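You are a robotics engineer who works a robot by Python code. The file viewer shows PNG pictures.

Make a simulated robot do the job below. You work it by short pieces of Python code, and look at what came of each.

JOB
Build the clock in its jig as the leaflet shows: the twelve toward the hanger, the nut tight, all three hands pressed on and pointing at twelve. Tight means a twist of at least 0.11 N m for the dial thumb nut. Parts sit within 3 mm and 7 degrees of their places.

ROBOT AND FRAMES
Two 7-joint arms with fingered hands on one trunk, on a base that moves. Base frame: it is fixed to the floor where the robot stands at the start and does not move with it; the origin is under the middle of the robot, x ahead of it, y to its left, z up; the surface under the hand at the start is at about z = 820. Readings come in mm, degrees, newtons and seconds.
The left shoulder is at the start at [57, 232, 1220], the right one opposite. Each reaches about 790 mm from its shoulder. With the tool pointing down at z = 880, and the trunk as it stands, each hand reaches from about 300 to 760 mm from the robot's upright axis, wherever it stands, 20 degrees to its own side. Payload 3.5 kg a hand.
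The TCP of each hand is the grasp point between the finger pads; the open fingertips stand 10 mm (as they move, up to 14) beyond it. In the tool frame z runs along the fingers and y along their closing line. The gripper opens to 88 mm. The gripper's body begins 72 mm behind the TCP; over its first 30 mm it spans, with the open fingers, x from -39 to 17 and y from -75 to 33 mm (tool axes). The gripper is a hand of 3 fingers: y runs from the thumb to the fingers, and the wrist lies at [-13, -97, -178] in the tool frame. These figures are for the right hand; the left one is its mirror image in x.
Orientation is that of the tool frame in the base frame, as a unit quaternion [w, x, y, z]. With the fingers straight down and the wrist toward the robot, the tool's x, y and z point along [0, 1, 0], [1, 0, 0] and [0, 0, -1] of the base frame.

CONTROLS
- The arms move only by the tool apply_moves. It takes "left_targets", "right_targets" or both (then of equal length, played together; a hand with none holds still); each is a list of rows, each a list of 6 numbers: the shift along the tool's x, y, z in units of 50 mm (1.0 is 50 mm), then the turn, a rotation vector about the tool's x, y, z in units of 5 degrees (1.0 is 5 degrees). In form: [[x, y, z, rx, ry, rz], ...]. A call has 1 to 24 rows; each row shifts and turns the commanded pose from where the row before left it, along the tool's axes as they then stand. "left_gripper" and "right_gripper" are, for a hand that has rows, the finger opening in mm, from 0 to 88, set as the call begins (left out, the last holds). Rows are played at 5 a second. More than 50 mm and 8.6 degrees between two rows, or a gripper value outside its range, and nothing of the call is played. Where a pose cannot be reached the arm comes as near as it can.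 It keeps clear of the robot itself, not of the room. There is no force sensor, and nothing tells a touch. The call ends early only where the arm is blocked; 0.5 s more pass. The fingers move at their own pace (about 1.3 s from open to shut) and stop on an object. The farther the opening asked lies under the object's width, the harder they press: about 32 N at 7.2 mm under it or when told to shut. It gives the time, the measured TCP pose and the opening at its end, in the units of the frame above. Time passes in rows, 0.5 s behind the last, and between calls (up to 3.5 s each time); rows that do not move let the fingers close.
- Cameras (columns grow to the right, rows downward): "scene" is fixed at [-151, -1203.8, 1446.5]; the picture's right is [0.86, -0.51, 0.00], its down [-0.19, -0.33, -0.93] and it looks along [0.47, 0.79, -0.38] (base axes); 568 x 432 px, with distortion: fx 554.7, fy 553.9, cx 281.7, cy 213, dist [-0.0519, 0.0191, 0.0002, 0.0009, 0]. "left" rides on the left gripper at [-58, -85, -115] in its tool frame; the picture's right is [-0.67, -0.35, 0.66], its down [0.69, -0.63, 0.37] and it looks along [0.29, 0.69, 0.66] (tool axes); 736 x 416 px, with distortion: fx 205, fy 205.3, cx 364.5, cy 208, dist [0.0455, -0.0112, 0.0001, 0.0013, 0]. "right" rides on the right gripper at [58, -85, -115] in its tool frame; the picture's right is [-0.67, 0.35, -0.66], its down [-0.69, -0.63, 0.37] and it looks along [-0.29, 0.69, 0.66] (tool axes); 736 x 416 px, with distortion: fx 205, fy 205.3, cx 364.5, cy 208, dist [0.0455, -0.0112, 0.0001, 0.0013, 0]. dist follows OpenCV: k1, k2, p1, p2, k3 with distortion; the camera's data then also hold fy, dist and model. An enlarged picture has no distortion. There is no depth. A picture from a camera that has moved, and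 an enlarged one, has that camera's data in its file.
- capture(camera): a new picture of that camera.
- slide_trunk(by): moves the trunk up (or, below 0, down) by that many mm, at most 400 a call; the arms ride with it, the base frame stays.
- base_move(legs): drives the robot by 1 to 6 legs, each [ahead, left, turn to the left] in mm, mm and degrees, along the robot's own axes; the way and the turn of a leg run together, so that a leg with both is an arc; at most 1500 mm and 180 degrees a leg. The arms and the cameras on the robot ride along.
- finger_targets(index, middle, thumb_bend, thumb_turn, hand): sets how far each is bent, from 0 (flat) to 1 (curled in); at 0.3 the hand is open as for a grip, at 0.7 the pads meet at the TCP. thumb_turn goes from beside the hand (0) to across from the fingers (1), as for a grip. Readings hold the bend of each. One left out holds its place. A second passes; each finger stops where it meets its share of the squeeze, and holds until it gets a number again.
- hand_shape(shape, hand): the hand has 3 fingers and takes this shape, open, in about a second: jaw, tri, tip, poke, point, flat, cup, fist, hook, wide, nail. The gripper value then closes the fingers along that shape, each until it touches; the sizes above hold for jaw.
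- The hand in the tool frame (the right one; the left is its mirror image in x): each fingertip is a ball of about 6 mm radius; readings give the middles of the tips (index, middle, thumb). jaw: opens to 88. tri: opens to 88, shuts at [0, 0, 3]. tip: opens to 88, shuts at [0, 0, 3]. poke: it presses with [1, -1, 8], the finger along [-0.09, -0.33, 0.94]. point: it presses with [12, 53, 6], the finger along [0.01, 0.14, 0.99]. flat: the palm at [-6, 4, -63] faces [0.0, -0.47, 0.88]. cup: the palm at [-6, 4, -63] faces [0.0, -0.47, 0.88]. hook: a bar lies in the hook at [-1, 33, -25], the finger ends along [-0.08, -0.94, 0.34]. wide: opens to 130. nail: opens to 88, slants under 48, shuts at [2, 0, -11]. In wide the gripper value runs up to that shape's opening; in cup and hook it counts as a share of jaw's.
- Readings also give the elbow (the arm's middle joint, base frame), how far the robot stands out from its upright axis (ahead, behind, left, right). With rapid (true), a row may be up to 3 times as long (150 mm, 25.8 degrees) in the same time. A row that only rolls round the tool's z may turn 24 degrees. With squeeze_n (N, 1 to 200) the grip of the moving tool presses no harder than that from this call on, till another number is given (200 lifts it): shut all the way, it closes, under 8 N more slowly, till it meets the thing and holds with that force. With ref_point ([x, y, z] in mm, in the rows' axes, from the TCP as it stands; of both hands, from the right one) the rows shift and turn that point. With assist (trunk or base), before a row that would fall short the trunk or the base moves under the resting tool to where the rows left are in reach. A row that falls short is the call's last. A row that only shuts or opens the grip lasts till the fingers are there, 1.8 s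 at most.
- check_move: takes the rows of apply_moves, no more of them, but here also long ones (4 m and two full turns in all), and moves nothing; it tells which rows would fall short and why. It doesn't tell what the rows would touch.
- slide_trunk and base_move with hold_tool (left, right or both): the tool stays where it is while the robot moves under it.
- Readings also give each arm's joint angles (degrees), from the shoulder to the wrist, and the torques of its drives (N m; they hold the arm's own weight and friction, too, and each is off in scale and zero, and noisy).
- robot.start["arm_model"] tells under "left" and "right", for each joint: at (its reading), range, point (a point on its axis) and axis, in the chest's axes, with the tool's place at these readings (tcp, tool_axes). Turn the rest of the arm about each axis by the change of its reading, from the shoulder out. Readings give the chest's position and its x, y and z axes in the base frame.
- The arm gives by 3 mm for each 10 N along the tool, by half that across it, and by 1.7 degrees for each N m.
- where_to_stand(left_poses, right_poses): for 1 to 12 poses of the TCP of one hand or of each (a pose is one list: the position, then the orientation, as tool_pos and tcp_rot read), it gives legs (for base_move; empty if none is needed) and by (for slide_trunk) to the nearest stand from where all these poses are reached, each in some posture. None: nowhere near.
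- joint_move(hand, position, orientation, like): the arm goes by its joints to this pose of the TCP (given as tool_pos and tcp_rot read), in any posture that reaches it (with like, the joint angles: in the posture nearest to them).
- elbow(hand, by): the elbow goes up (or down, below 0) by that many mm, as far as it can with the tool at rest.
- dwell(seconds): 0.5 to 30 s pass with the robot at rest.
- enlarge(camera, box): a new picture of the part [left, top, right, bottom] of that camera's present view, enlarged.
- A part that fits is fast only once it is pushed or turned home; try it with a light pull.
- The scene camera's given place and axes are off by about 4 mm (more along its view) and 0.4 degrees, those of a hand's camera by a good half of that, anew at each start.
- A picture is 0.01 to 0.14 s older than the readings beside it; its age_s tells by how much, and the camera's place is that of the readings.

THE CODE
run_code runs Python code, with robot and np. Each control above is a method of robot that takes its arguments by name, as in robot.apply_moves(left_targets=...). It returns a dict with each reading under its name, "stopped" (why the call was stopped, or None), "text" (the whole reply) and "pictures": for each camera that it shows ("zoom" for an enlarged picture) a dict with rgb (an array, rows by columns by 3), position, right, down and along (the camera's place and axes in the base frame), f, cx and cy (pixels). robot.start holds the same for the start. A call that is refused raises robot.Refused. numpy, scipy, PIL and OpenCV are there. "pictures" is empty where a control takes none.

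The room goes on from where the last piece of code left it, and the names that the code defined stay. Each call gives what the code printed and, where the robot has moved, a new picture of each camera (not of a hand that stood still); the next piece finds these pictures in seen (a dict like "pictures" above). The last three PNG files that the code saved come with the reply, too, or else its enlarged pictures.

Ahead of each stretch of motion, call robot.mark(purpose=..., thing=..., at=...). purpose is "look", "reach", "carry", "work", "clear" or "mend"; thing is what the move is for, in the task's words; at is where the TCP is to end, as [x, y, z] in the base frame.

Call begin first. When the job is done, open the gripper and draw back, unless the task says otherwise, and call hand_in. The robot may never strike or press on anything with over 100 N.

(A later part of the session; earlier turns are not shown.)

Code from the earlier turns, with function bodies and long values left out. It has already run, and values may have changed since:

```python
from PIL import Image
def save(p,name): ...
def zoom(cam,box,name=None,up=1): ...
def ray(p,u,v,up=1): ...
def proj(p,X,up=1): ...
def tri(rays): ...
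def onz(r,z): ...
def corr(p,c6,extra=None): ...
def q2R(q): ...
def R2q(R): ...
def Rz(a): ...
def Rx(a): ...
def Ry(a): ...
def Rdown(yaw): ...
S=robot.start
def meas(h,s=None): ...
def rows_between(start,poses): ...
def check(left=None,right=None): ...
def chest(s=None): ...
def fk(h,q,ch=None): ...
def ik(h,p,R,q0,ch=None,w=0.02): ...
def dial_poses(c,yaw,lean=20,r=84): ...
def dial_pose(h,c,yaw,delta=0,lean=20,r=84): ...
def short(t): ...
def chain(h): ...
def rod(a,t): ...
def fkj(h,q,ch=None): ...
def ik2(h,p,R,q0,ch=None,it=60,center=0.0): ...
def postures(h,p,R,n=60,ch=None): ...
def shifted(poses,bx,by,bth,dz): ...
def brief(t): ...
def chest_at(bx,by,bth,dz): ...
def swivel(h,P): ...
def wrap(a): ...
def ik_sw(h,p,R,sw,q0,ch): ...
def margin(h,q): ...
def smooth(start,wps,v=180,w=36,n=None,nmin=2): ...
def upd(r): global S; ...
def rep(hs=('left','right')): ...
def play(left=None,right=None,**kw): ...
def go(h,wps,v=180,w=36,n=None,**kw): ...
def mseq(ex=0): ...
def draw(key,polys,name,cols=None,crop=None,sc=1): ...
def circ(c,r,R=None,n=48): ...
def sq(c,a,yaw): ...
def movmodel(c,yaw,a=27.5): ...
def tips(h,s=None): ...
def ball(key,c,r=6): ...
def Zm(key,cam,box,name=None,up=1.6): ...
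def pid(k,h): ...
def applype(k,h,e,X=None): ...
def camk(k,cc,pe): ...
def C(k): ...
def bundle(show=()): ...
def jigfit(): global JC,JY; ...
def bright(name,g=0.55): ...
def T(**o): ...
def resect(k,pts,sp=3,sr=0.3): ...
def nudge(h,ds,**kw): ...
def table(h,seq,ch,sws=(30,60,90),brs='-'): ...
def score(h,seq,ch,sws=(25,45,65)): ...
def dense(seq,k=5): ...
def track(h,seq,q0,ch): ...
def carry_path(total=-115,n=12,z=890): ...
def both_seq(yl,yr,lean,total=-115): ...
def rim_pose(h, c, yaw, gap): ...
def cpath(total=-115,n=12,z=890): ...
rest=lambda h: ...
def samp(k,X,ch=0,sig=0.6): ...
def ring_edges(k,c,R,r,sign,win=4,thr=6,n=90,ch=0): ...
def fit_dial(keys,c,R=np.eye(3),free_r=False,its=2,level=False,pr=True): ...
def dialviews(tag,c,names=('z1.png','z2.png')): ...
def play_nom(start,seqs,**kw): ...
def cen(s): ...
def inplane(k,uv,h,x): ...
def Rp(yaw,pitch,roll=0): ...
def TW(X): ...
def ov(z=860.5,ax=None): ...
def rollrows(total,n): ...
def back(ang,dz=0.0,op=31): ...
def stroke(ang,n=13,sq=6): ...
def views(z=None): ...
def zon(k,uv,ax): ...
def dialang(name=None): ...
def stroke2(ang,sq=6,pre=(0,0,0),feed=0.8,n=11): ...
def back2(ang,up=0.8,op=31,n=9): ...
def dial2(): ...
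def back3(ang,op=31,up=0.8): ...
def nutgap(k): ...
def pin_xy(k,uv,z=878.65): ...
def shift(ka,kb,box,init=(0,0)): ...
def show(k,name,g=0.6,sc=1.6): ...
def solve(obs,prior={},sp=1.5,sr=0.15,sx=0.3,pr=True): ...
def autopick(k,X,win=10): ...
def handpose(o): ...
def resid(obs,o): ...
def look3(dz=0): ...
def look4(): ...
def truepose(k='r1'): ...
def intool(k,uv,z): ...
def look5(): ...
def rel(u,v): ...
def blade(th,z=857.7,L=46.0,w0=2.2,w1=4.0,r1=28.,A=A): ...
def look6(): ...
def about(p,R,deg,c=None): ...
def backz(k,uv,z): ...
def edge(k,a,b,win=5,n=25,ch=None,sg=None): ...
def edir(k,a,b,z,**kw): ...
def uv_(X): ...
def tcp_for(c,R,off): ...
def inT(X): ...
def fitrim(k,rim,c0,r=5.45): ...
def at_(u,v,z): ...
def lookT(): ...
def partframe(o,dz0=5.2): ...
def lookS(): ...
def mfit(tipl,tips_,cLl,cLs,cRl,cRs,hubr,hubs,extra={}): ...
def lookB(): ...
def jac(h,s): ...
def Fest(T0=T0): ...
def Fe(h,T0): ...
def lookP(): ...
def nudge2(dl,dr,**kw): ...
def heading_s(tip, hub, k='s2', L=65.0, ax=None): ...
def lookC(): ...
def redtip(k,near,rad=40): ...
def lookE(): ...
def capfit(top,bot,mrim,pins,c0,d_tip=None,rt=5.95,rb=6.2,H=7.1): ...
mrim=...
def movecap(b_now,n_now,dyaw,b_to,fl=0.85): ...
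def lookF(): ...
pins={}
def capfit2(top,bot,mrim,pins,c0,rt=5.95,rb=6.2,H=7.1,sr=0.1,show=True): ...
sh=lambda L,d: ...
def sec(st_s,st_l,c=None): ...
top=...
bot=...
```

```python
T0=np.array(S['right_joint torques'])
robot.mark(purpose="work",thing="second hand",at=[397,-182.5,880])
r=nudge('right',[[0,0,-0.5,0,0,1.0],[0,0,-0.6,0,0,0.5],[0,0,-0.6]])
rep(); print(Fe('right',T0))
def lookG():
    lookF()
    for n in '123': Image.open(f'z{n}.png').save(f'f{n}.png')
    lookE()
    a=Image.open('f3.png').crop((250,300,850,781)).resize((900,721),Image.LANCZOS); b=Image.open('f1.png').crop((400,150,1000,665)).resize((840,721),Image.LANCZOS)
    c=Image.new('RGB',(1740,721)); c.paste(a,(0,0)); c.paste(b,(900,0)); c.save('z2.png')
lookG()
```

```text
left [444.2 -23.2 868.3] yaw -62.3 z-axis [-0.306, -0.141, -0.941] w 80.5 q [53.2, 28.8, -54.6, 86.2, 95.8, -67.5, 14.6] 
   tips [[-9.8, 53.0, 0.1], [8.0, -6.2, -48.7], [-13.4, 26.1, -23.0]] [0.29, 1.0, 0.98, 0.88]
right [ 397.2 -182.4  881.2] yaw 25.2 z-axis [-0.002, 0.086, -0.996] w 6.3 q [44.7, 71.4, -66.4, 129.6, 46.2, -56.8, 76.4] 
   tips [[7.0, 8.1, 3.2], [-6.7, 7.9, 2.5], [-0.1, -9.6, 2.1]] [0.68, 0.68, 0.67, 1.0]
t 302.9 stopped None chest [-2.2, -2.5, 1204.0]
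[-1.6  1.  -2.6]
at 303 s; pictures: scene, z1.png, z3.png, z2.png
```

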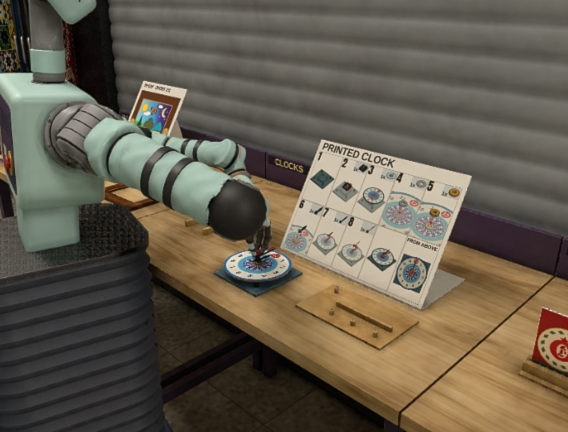

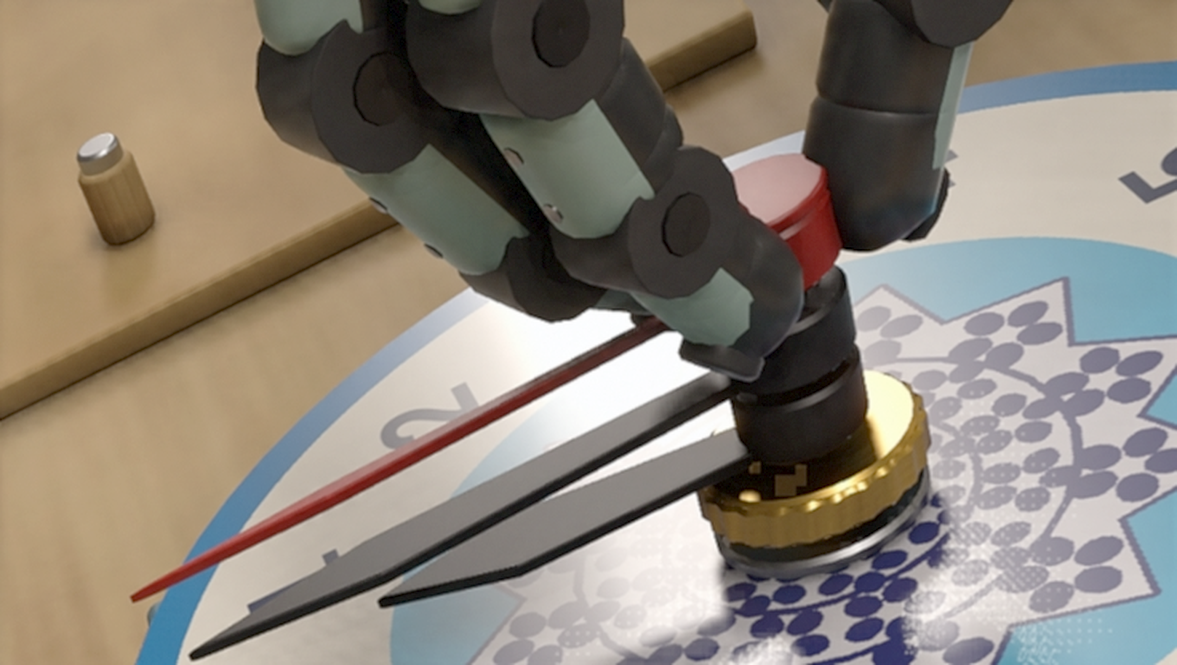

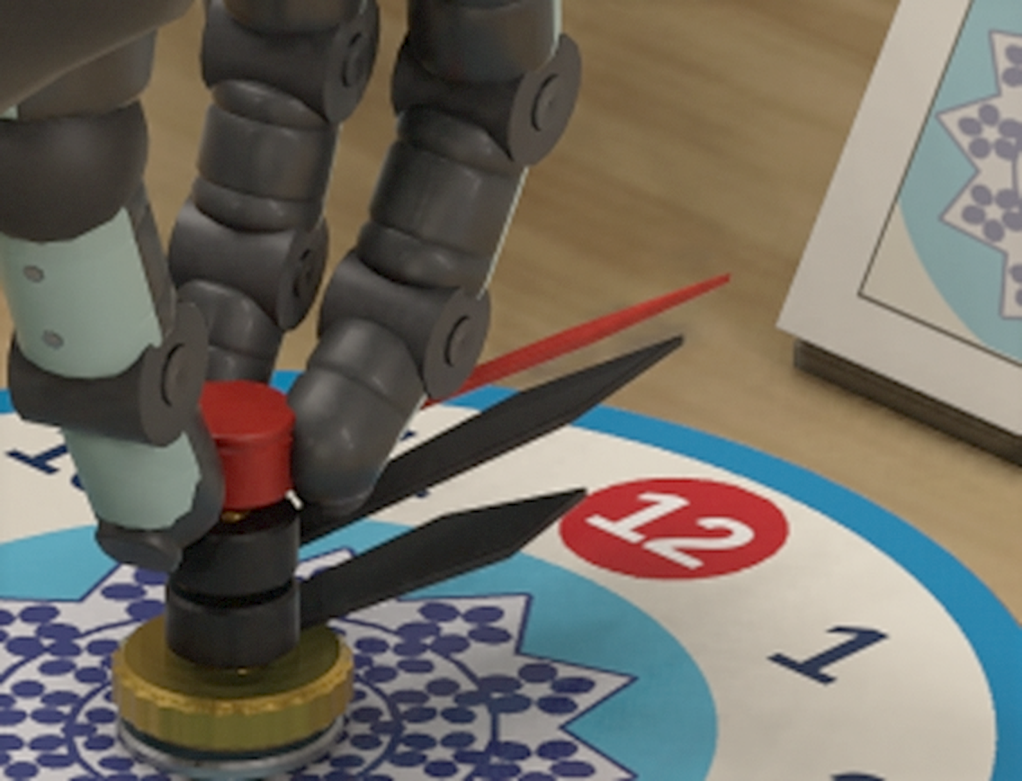

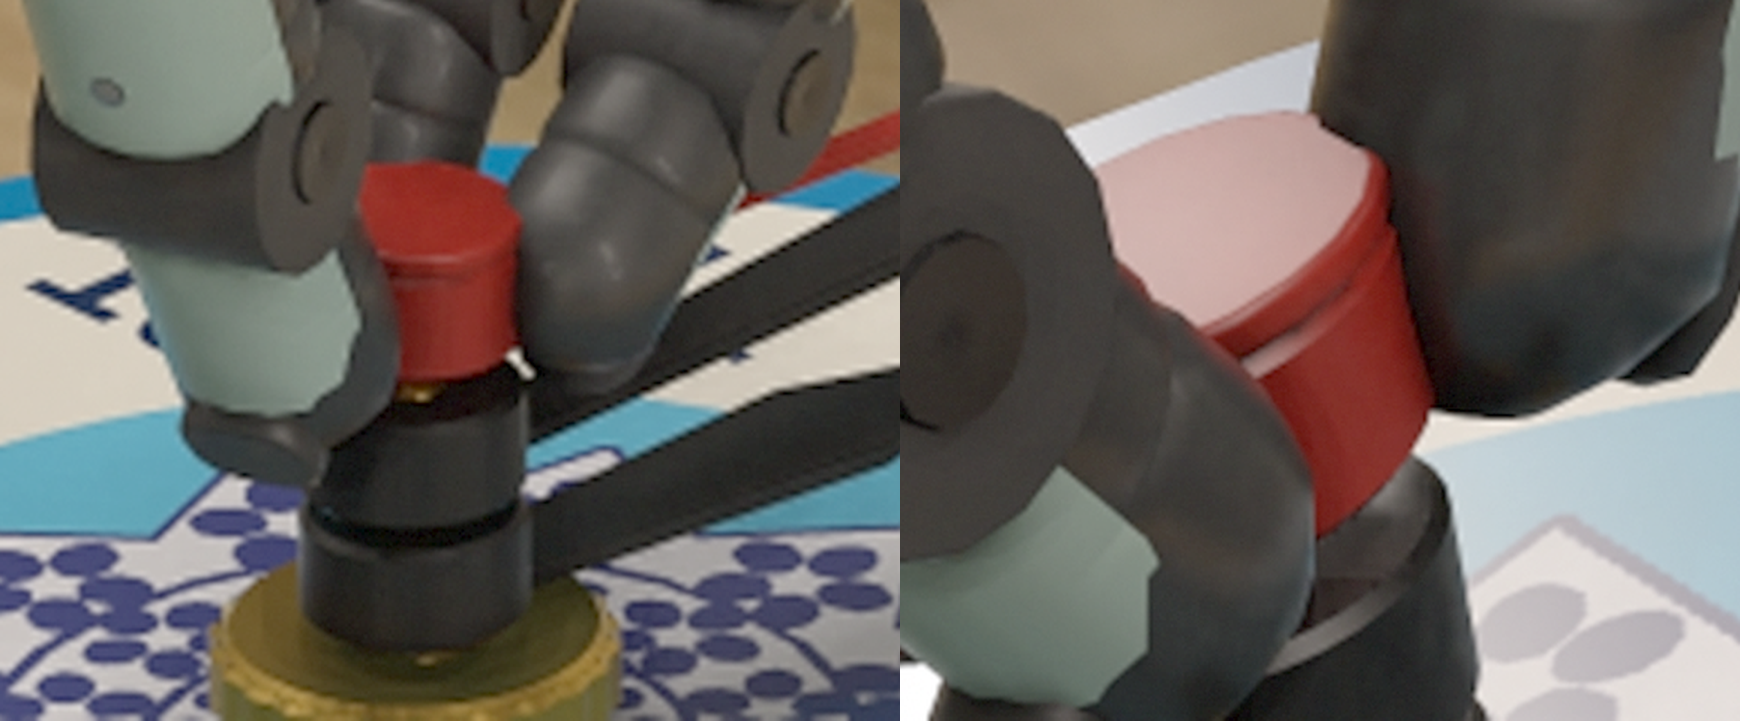

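```python
st=sec((730,277),(132,599))
r=nudge('right',[[0.2,0,-0.7],[0.1,0,-0.7],[0,0,-0.6]])
rep(); print(Fe('right',T0))
lookG()
```

```text
second: heading 15.7 L 68.6 tip [ 465.02 -162.78  872.75]
left [444.  -23.2 868.3] yaw -62.3 z-axis [-0.306, -0.141, -0.941] w 80.5 q [53.2, 28.8, -54.6, 86.2, 95.8, -67.5, 14.6] 
   tips [[-9.8, 53.0, 0.1], [8.0, -6.2, -48.7], [-13.4, 26.1, -23.0]] [0.29, 1.0, 0.98, 0.88]
right [ 397.  -180.6  880.4] yaw 25.0 z-axis [0.001, 0.087, -0.996] w 6.9 q [44.7, 71.3, -66.4, 129.5, 46.1, -56.7, 76.3] 
   tips [[7.0, 8.1, 3.2], [-6.7, 7.6, 2.2], [0.0, -10.4, 2.0]] [0.68, 0.69, 0.67, 1.0]
t 303.6 stopped None chest [-2.6, -2.5, 1204.0]
[-1.4  0.6 -6.3]
at 304 s; pictures: scene, z1.png, z3.png, z2.png
```

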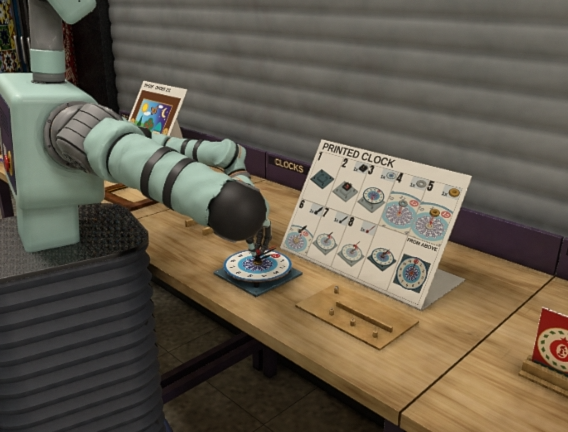

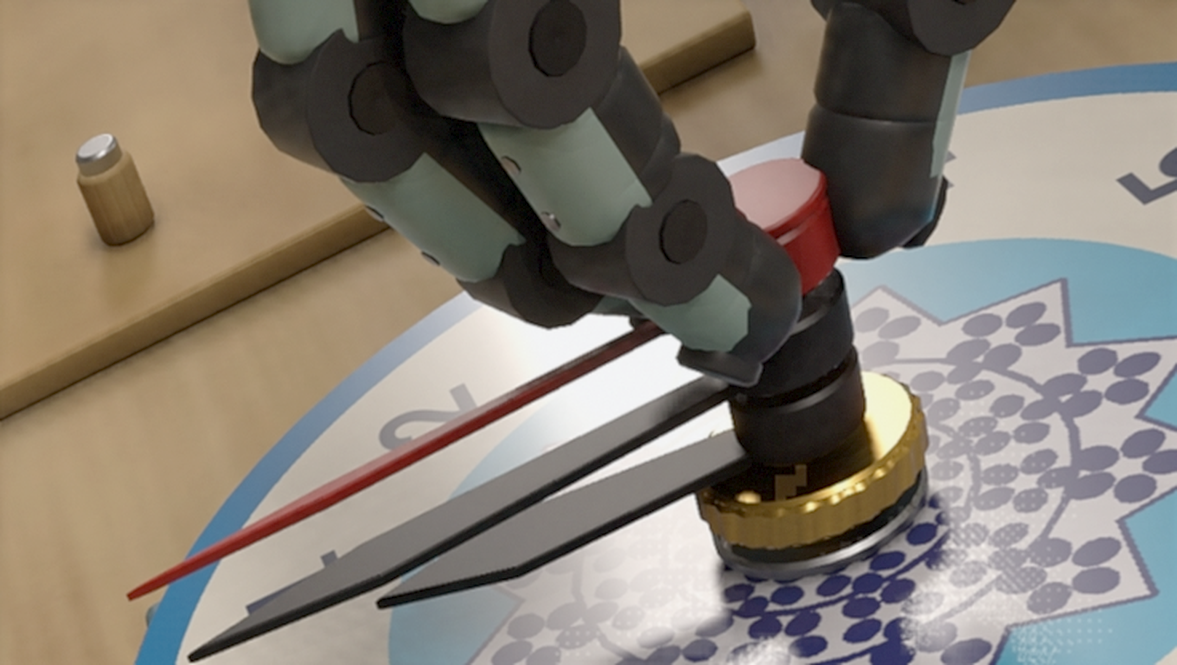

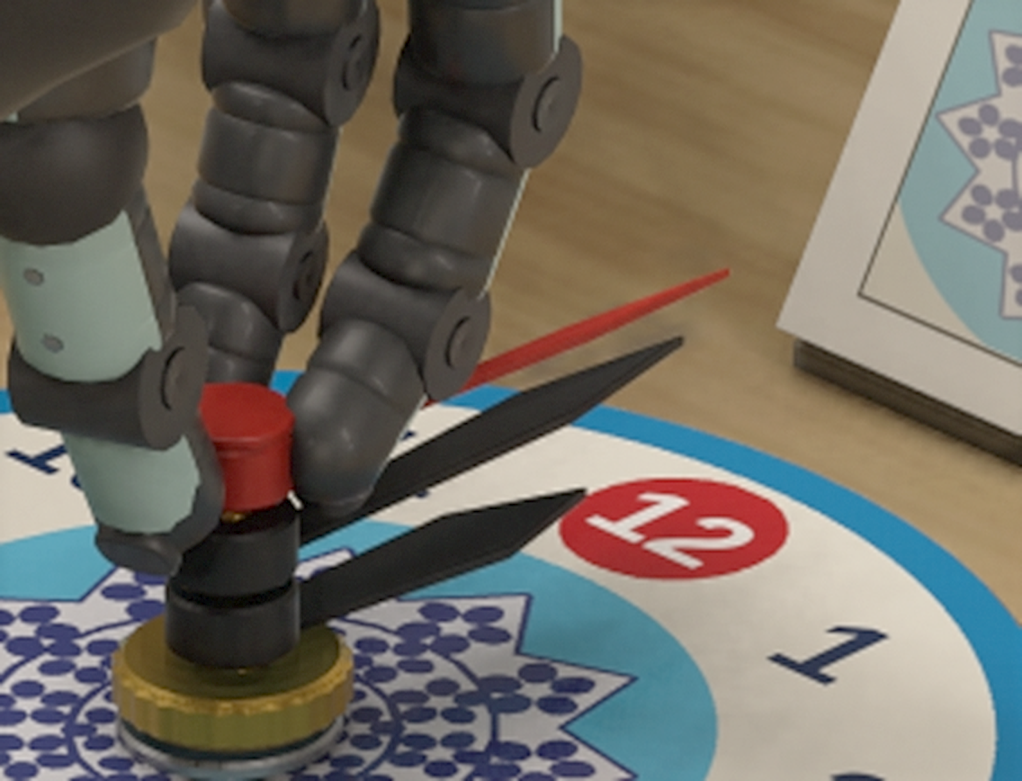

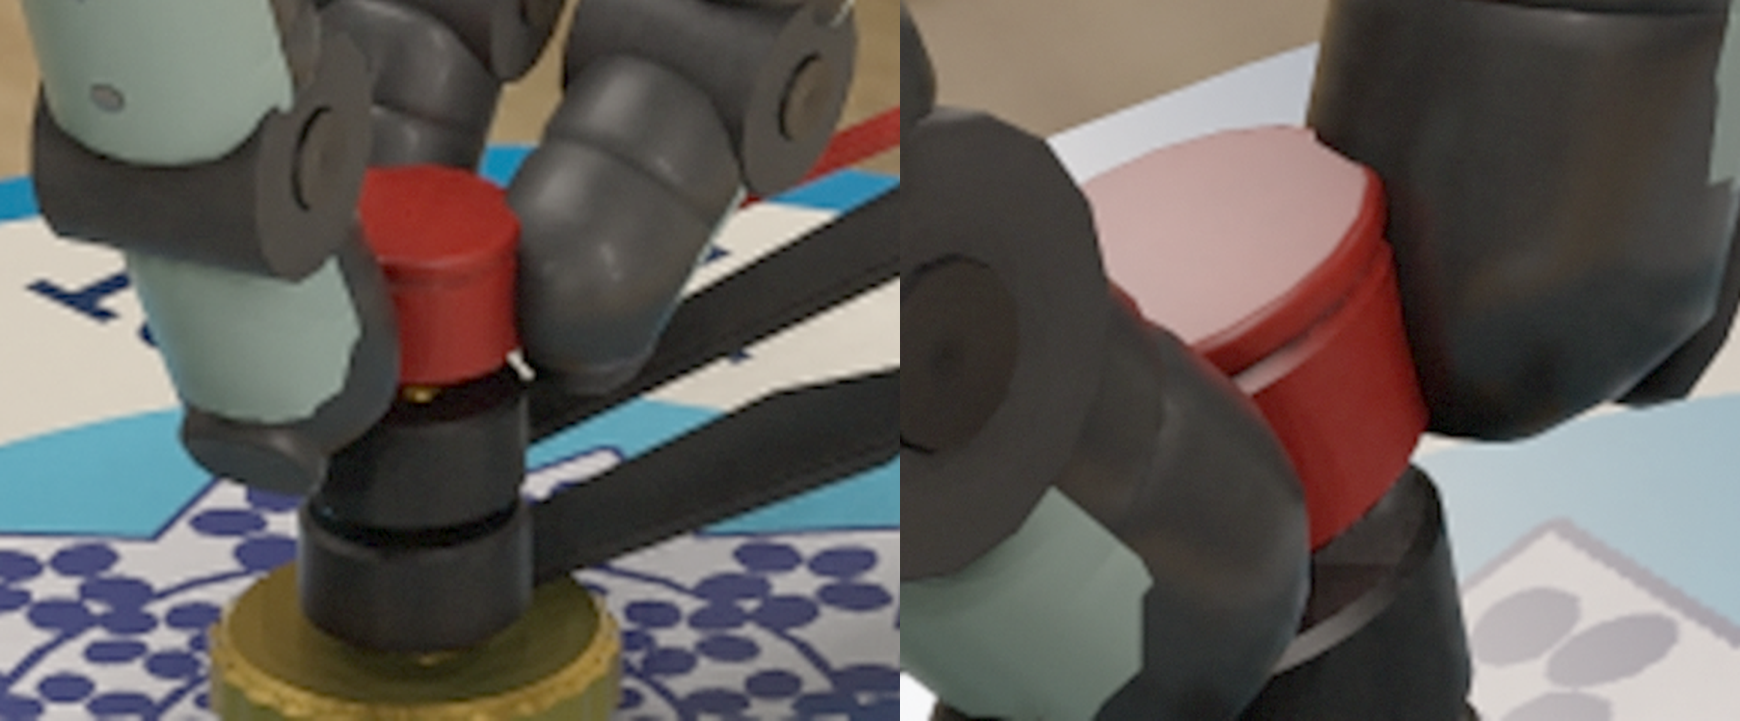

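```python
r=nudge('right',[[0,0,-0.8],[0,0,-0.8],[0,0,-0.8]])
rep(); print(Fe('right',T0))
lookG()
```

```text
left [443.9 -22.9 868.4] yaw -62.3 z-axis [-0.306, -0.143, -0.941] w 80.5 q [53.2, 28.8, -54.6, 86.2, 95.8, -67.5, 14.5] 
   tips [[-9.8, 53.0, 0.1], [8.0, -6.2, -48.7], [-13.4, 26.1, -23.0]] [0.29, 1.0, 0.98, 0.88]
right [ 398.1 -181.7  880.9] yaw 25.0 z-axis [0.004, 0.088, -0.996] w 7.1 q [44.5, 71.2, -66.4, 129.3, 45.8, -56.6, 76.3] 
   tips [[7.0, 8.1, 3.2], [-6.7, 7.6, 2.2], [0.0, -10.4, 2.0]] [0.69, 0.7, 0.67, 1.0]
t 304.4 stopped None chest [-1.7, -0.8, 1204.4]
[ -0.2   2.4 -12.9]
at 304 s; pictures: scene, z1.png, z3.png, z2.png
```

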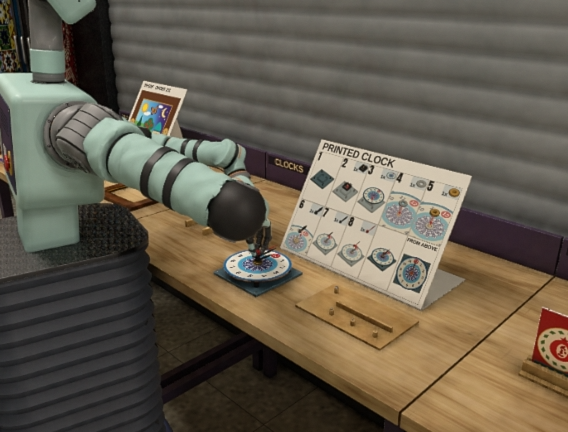

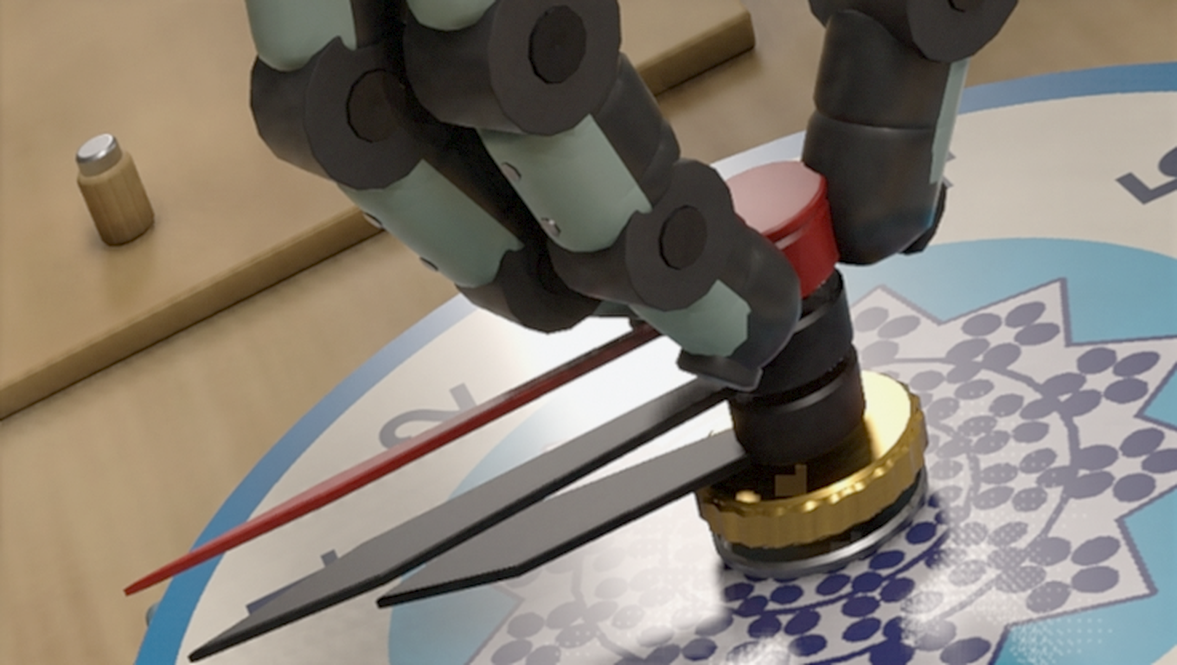

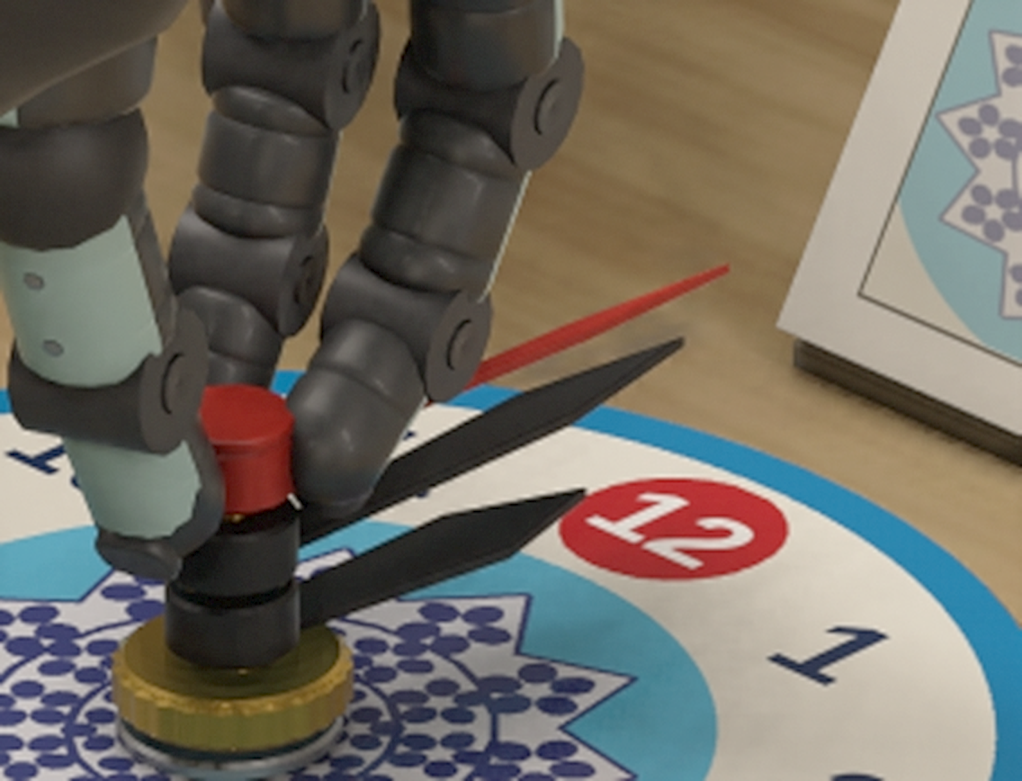

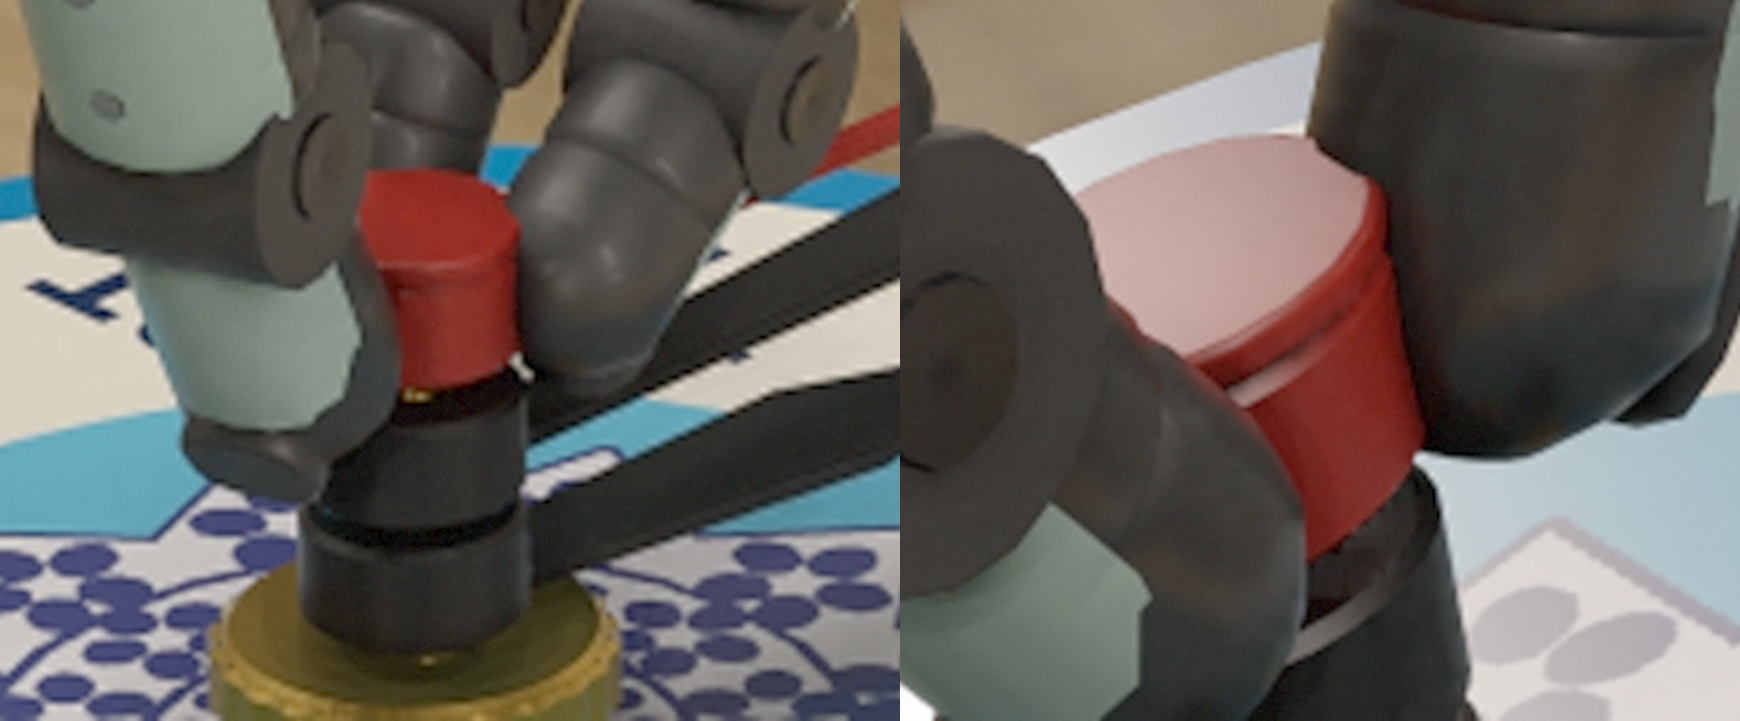

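```python
Zm('r3','right',[335,230,368,258],'z2.png'); bright('z2.png',0.5)
Zm('l4','left',[404,92,430,118],'z1.png'); bright('z1.png',0.45)
Zm('s4','scene',[255,248,267,257],'z3.png',up=1.8); bright('z3.png',0.45)
```

```text
at 304 s; pictures: z2.png, z1.png, z3.png
```

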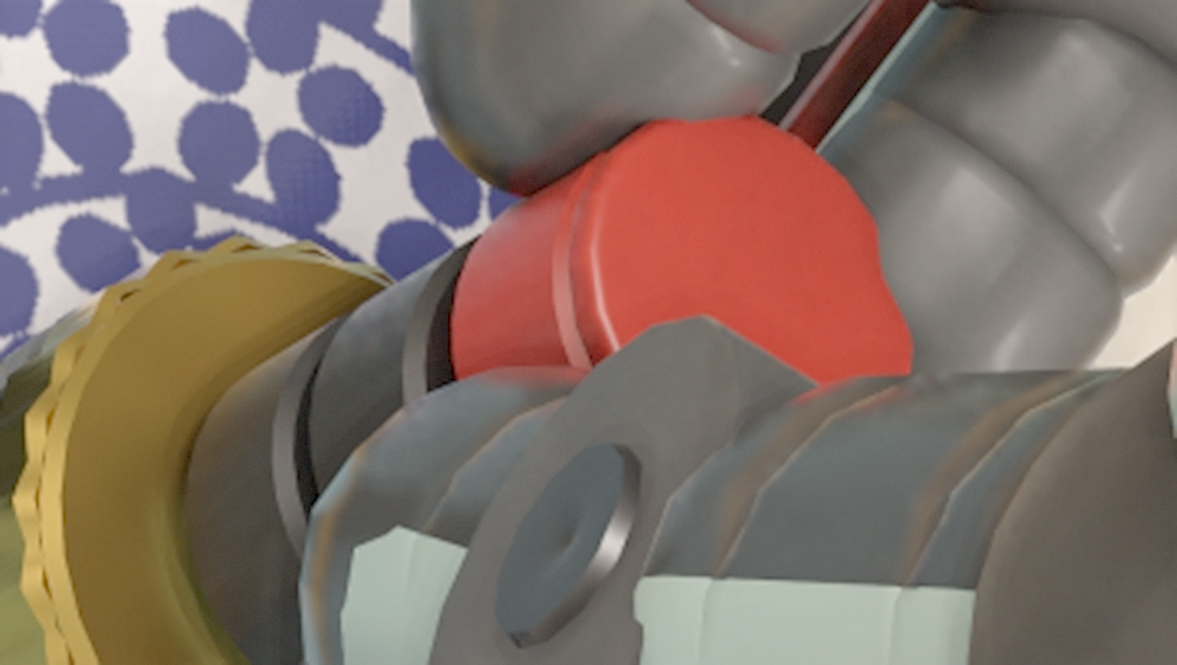

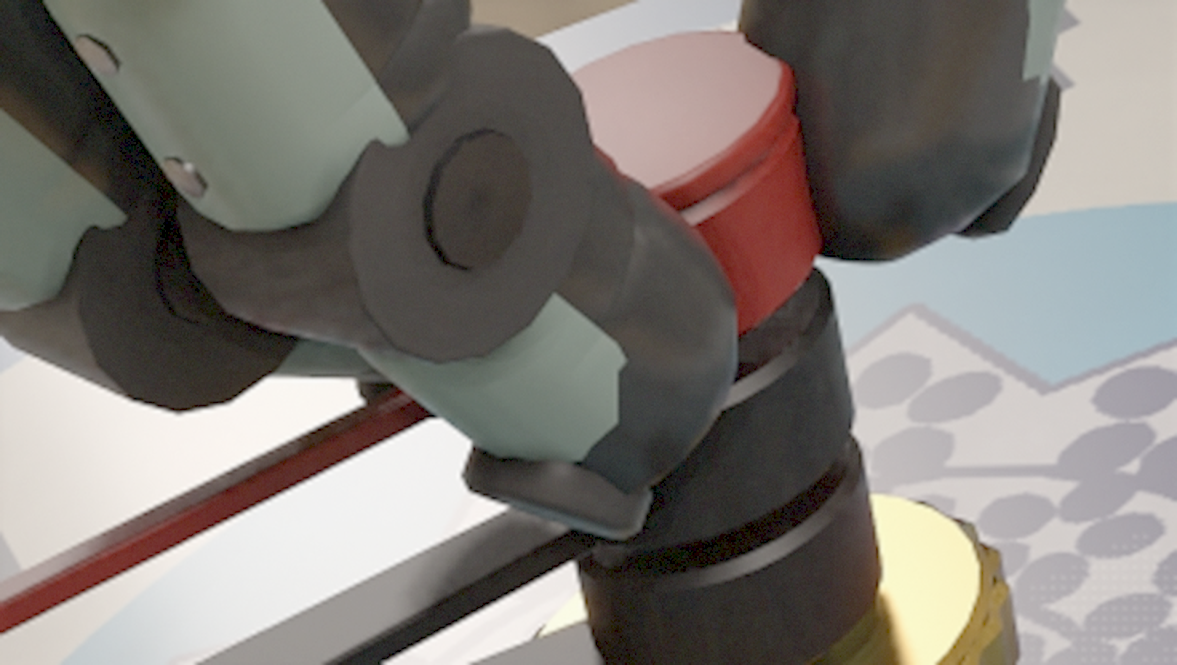

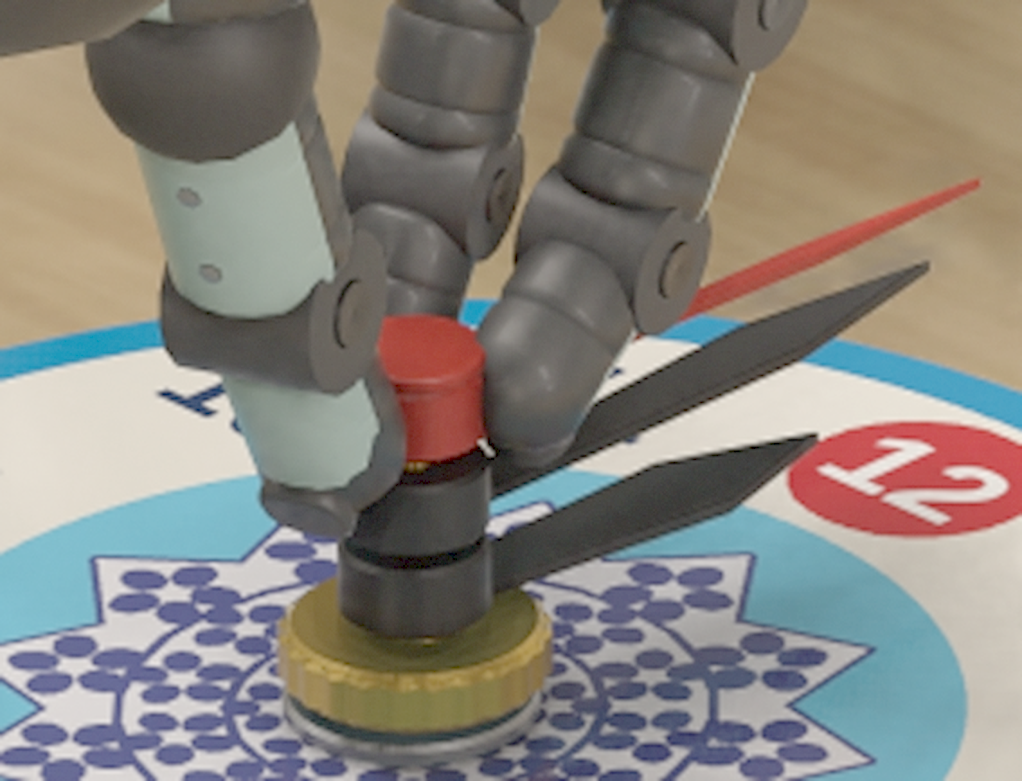

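```python
st=sec((728,268),(125,592))
robot.mark(purpose="clear",thing="second hand",at=[397.5,-182,883])
r=nudge('right',[[0,0,1.2],[0,0,1.2],[0,0,1.0]])
print(Fe('right',T0))
lookG()
```

```text
second: heading 15.8 L 68.7 tip [ 465.05 -162.54  873.74]
[-1.9 -0.3 -3.5]
at 305 s; pictures: scene, z1.png, z3.png, z2.png
```

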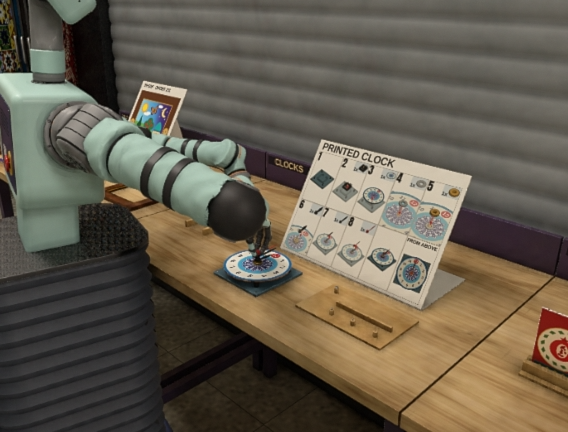

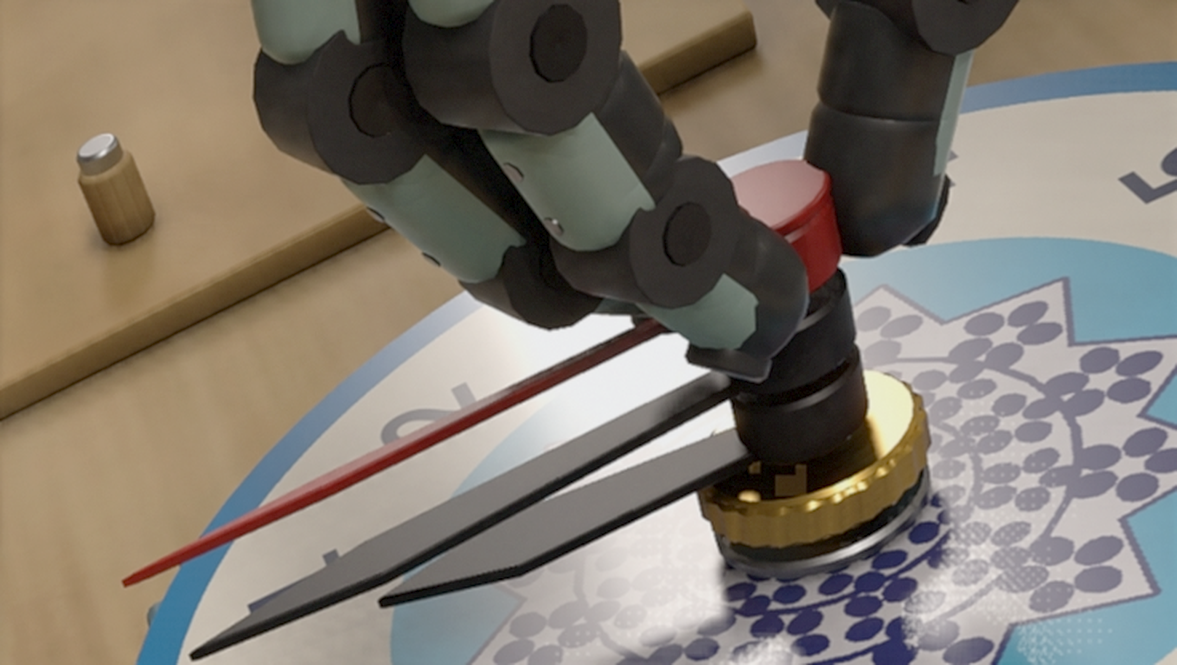

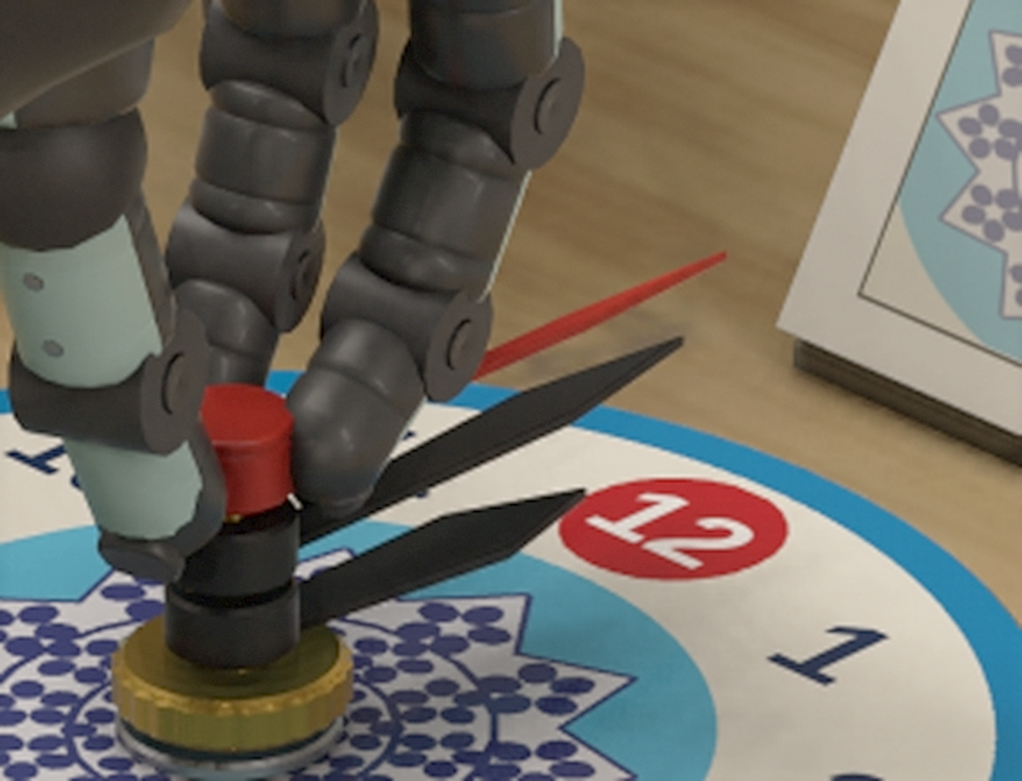

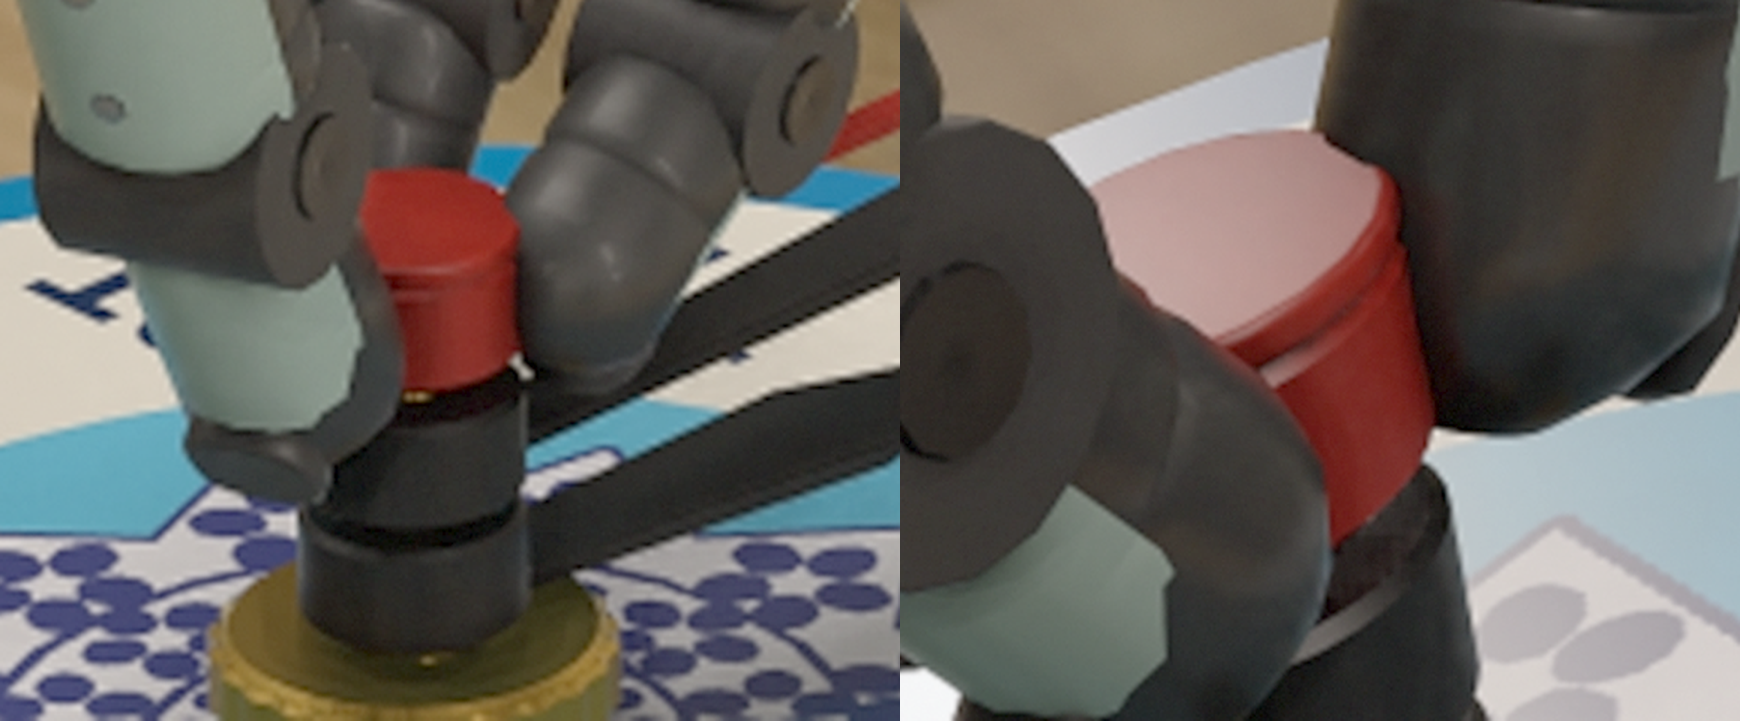

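```python
st=sec((725,255),(123,583))
r=nudge('right',[[0,0,0.4],[0,0,0.6],[0,0,1.5],[0,0,2.5]],grip=16)
rep()
lookG()
```

```text
second: heading 16.2 L 68.5 tip [ 464.84 -162.21  875.02]
left [444.2 -22.9 868.3] yaw -62.3 z-axis [-0.306, -0.143, -0.941] w 80.5 q [53.2, 28.8, -54.6, 86.2, 95.8, -67.5, 14.6] 
   tips [[-9.8, 53.0, 0.1], [8.0, -6.2, -48.7], [-13.4, 26.1, -23.0]] [0.29, 1.0, 0.98, 0.88]
right [ 397.  -181.2  885.4] yaw 25.0 z-axis [-0.002, 0.086, -0.996] w 16.4 q [45.1, 71.8, -66.2, 130.1, 47.1, -57.2, 76.4] 
   tips [[7.7, 14.2, 3.7], [-7.4, 14.2, 2.9], [-0.3, -14.2, 2.0]] [0.63, 0.63, 0.63, 1.0]
t 307.1 stopped None chest [-0.7, -0.9, 1204.2]
at 307 s; pictures: scene, right, z1.png, z3.png, z2.png
```

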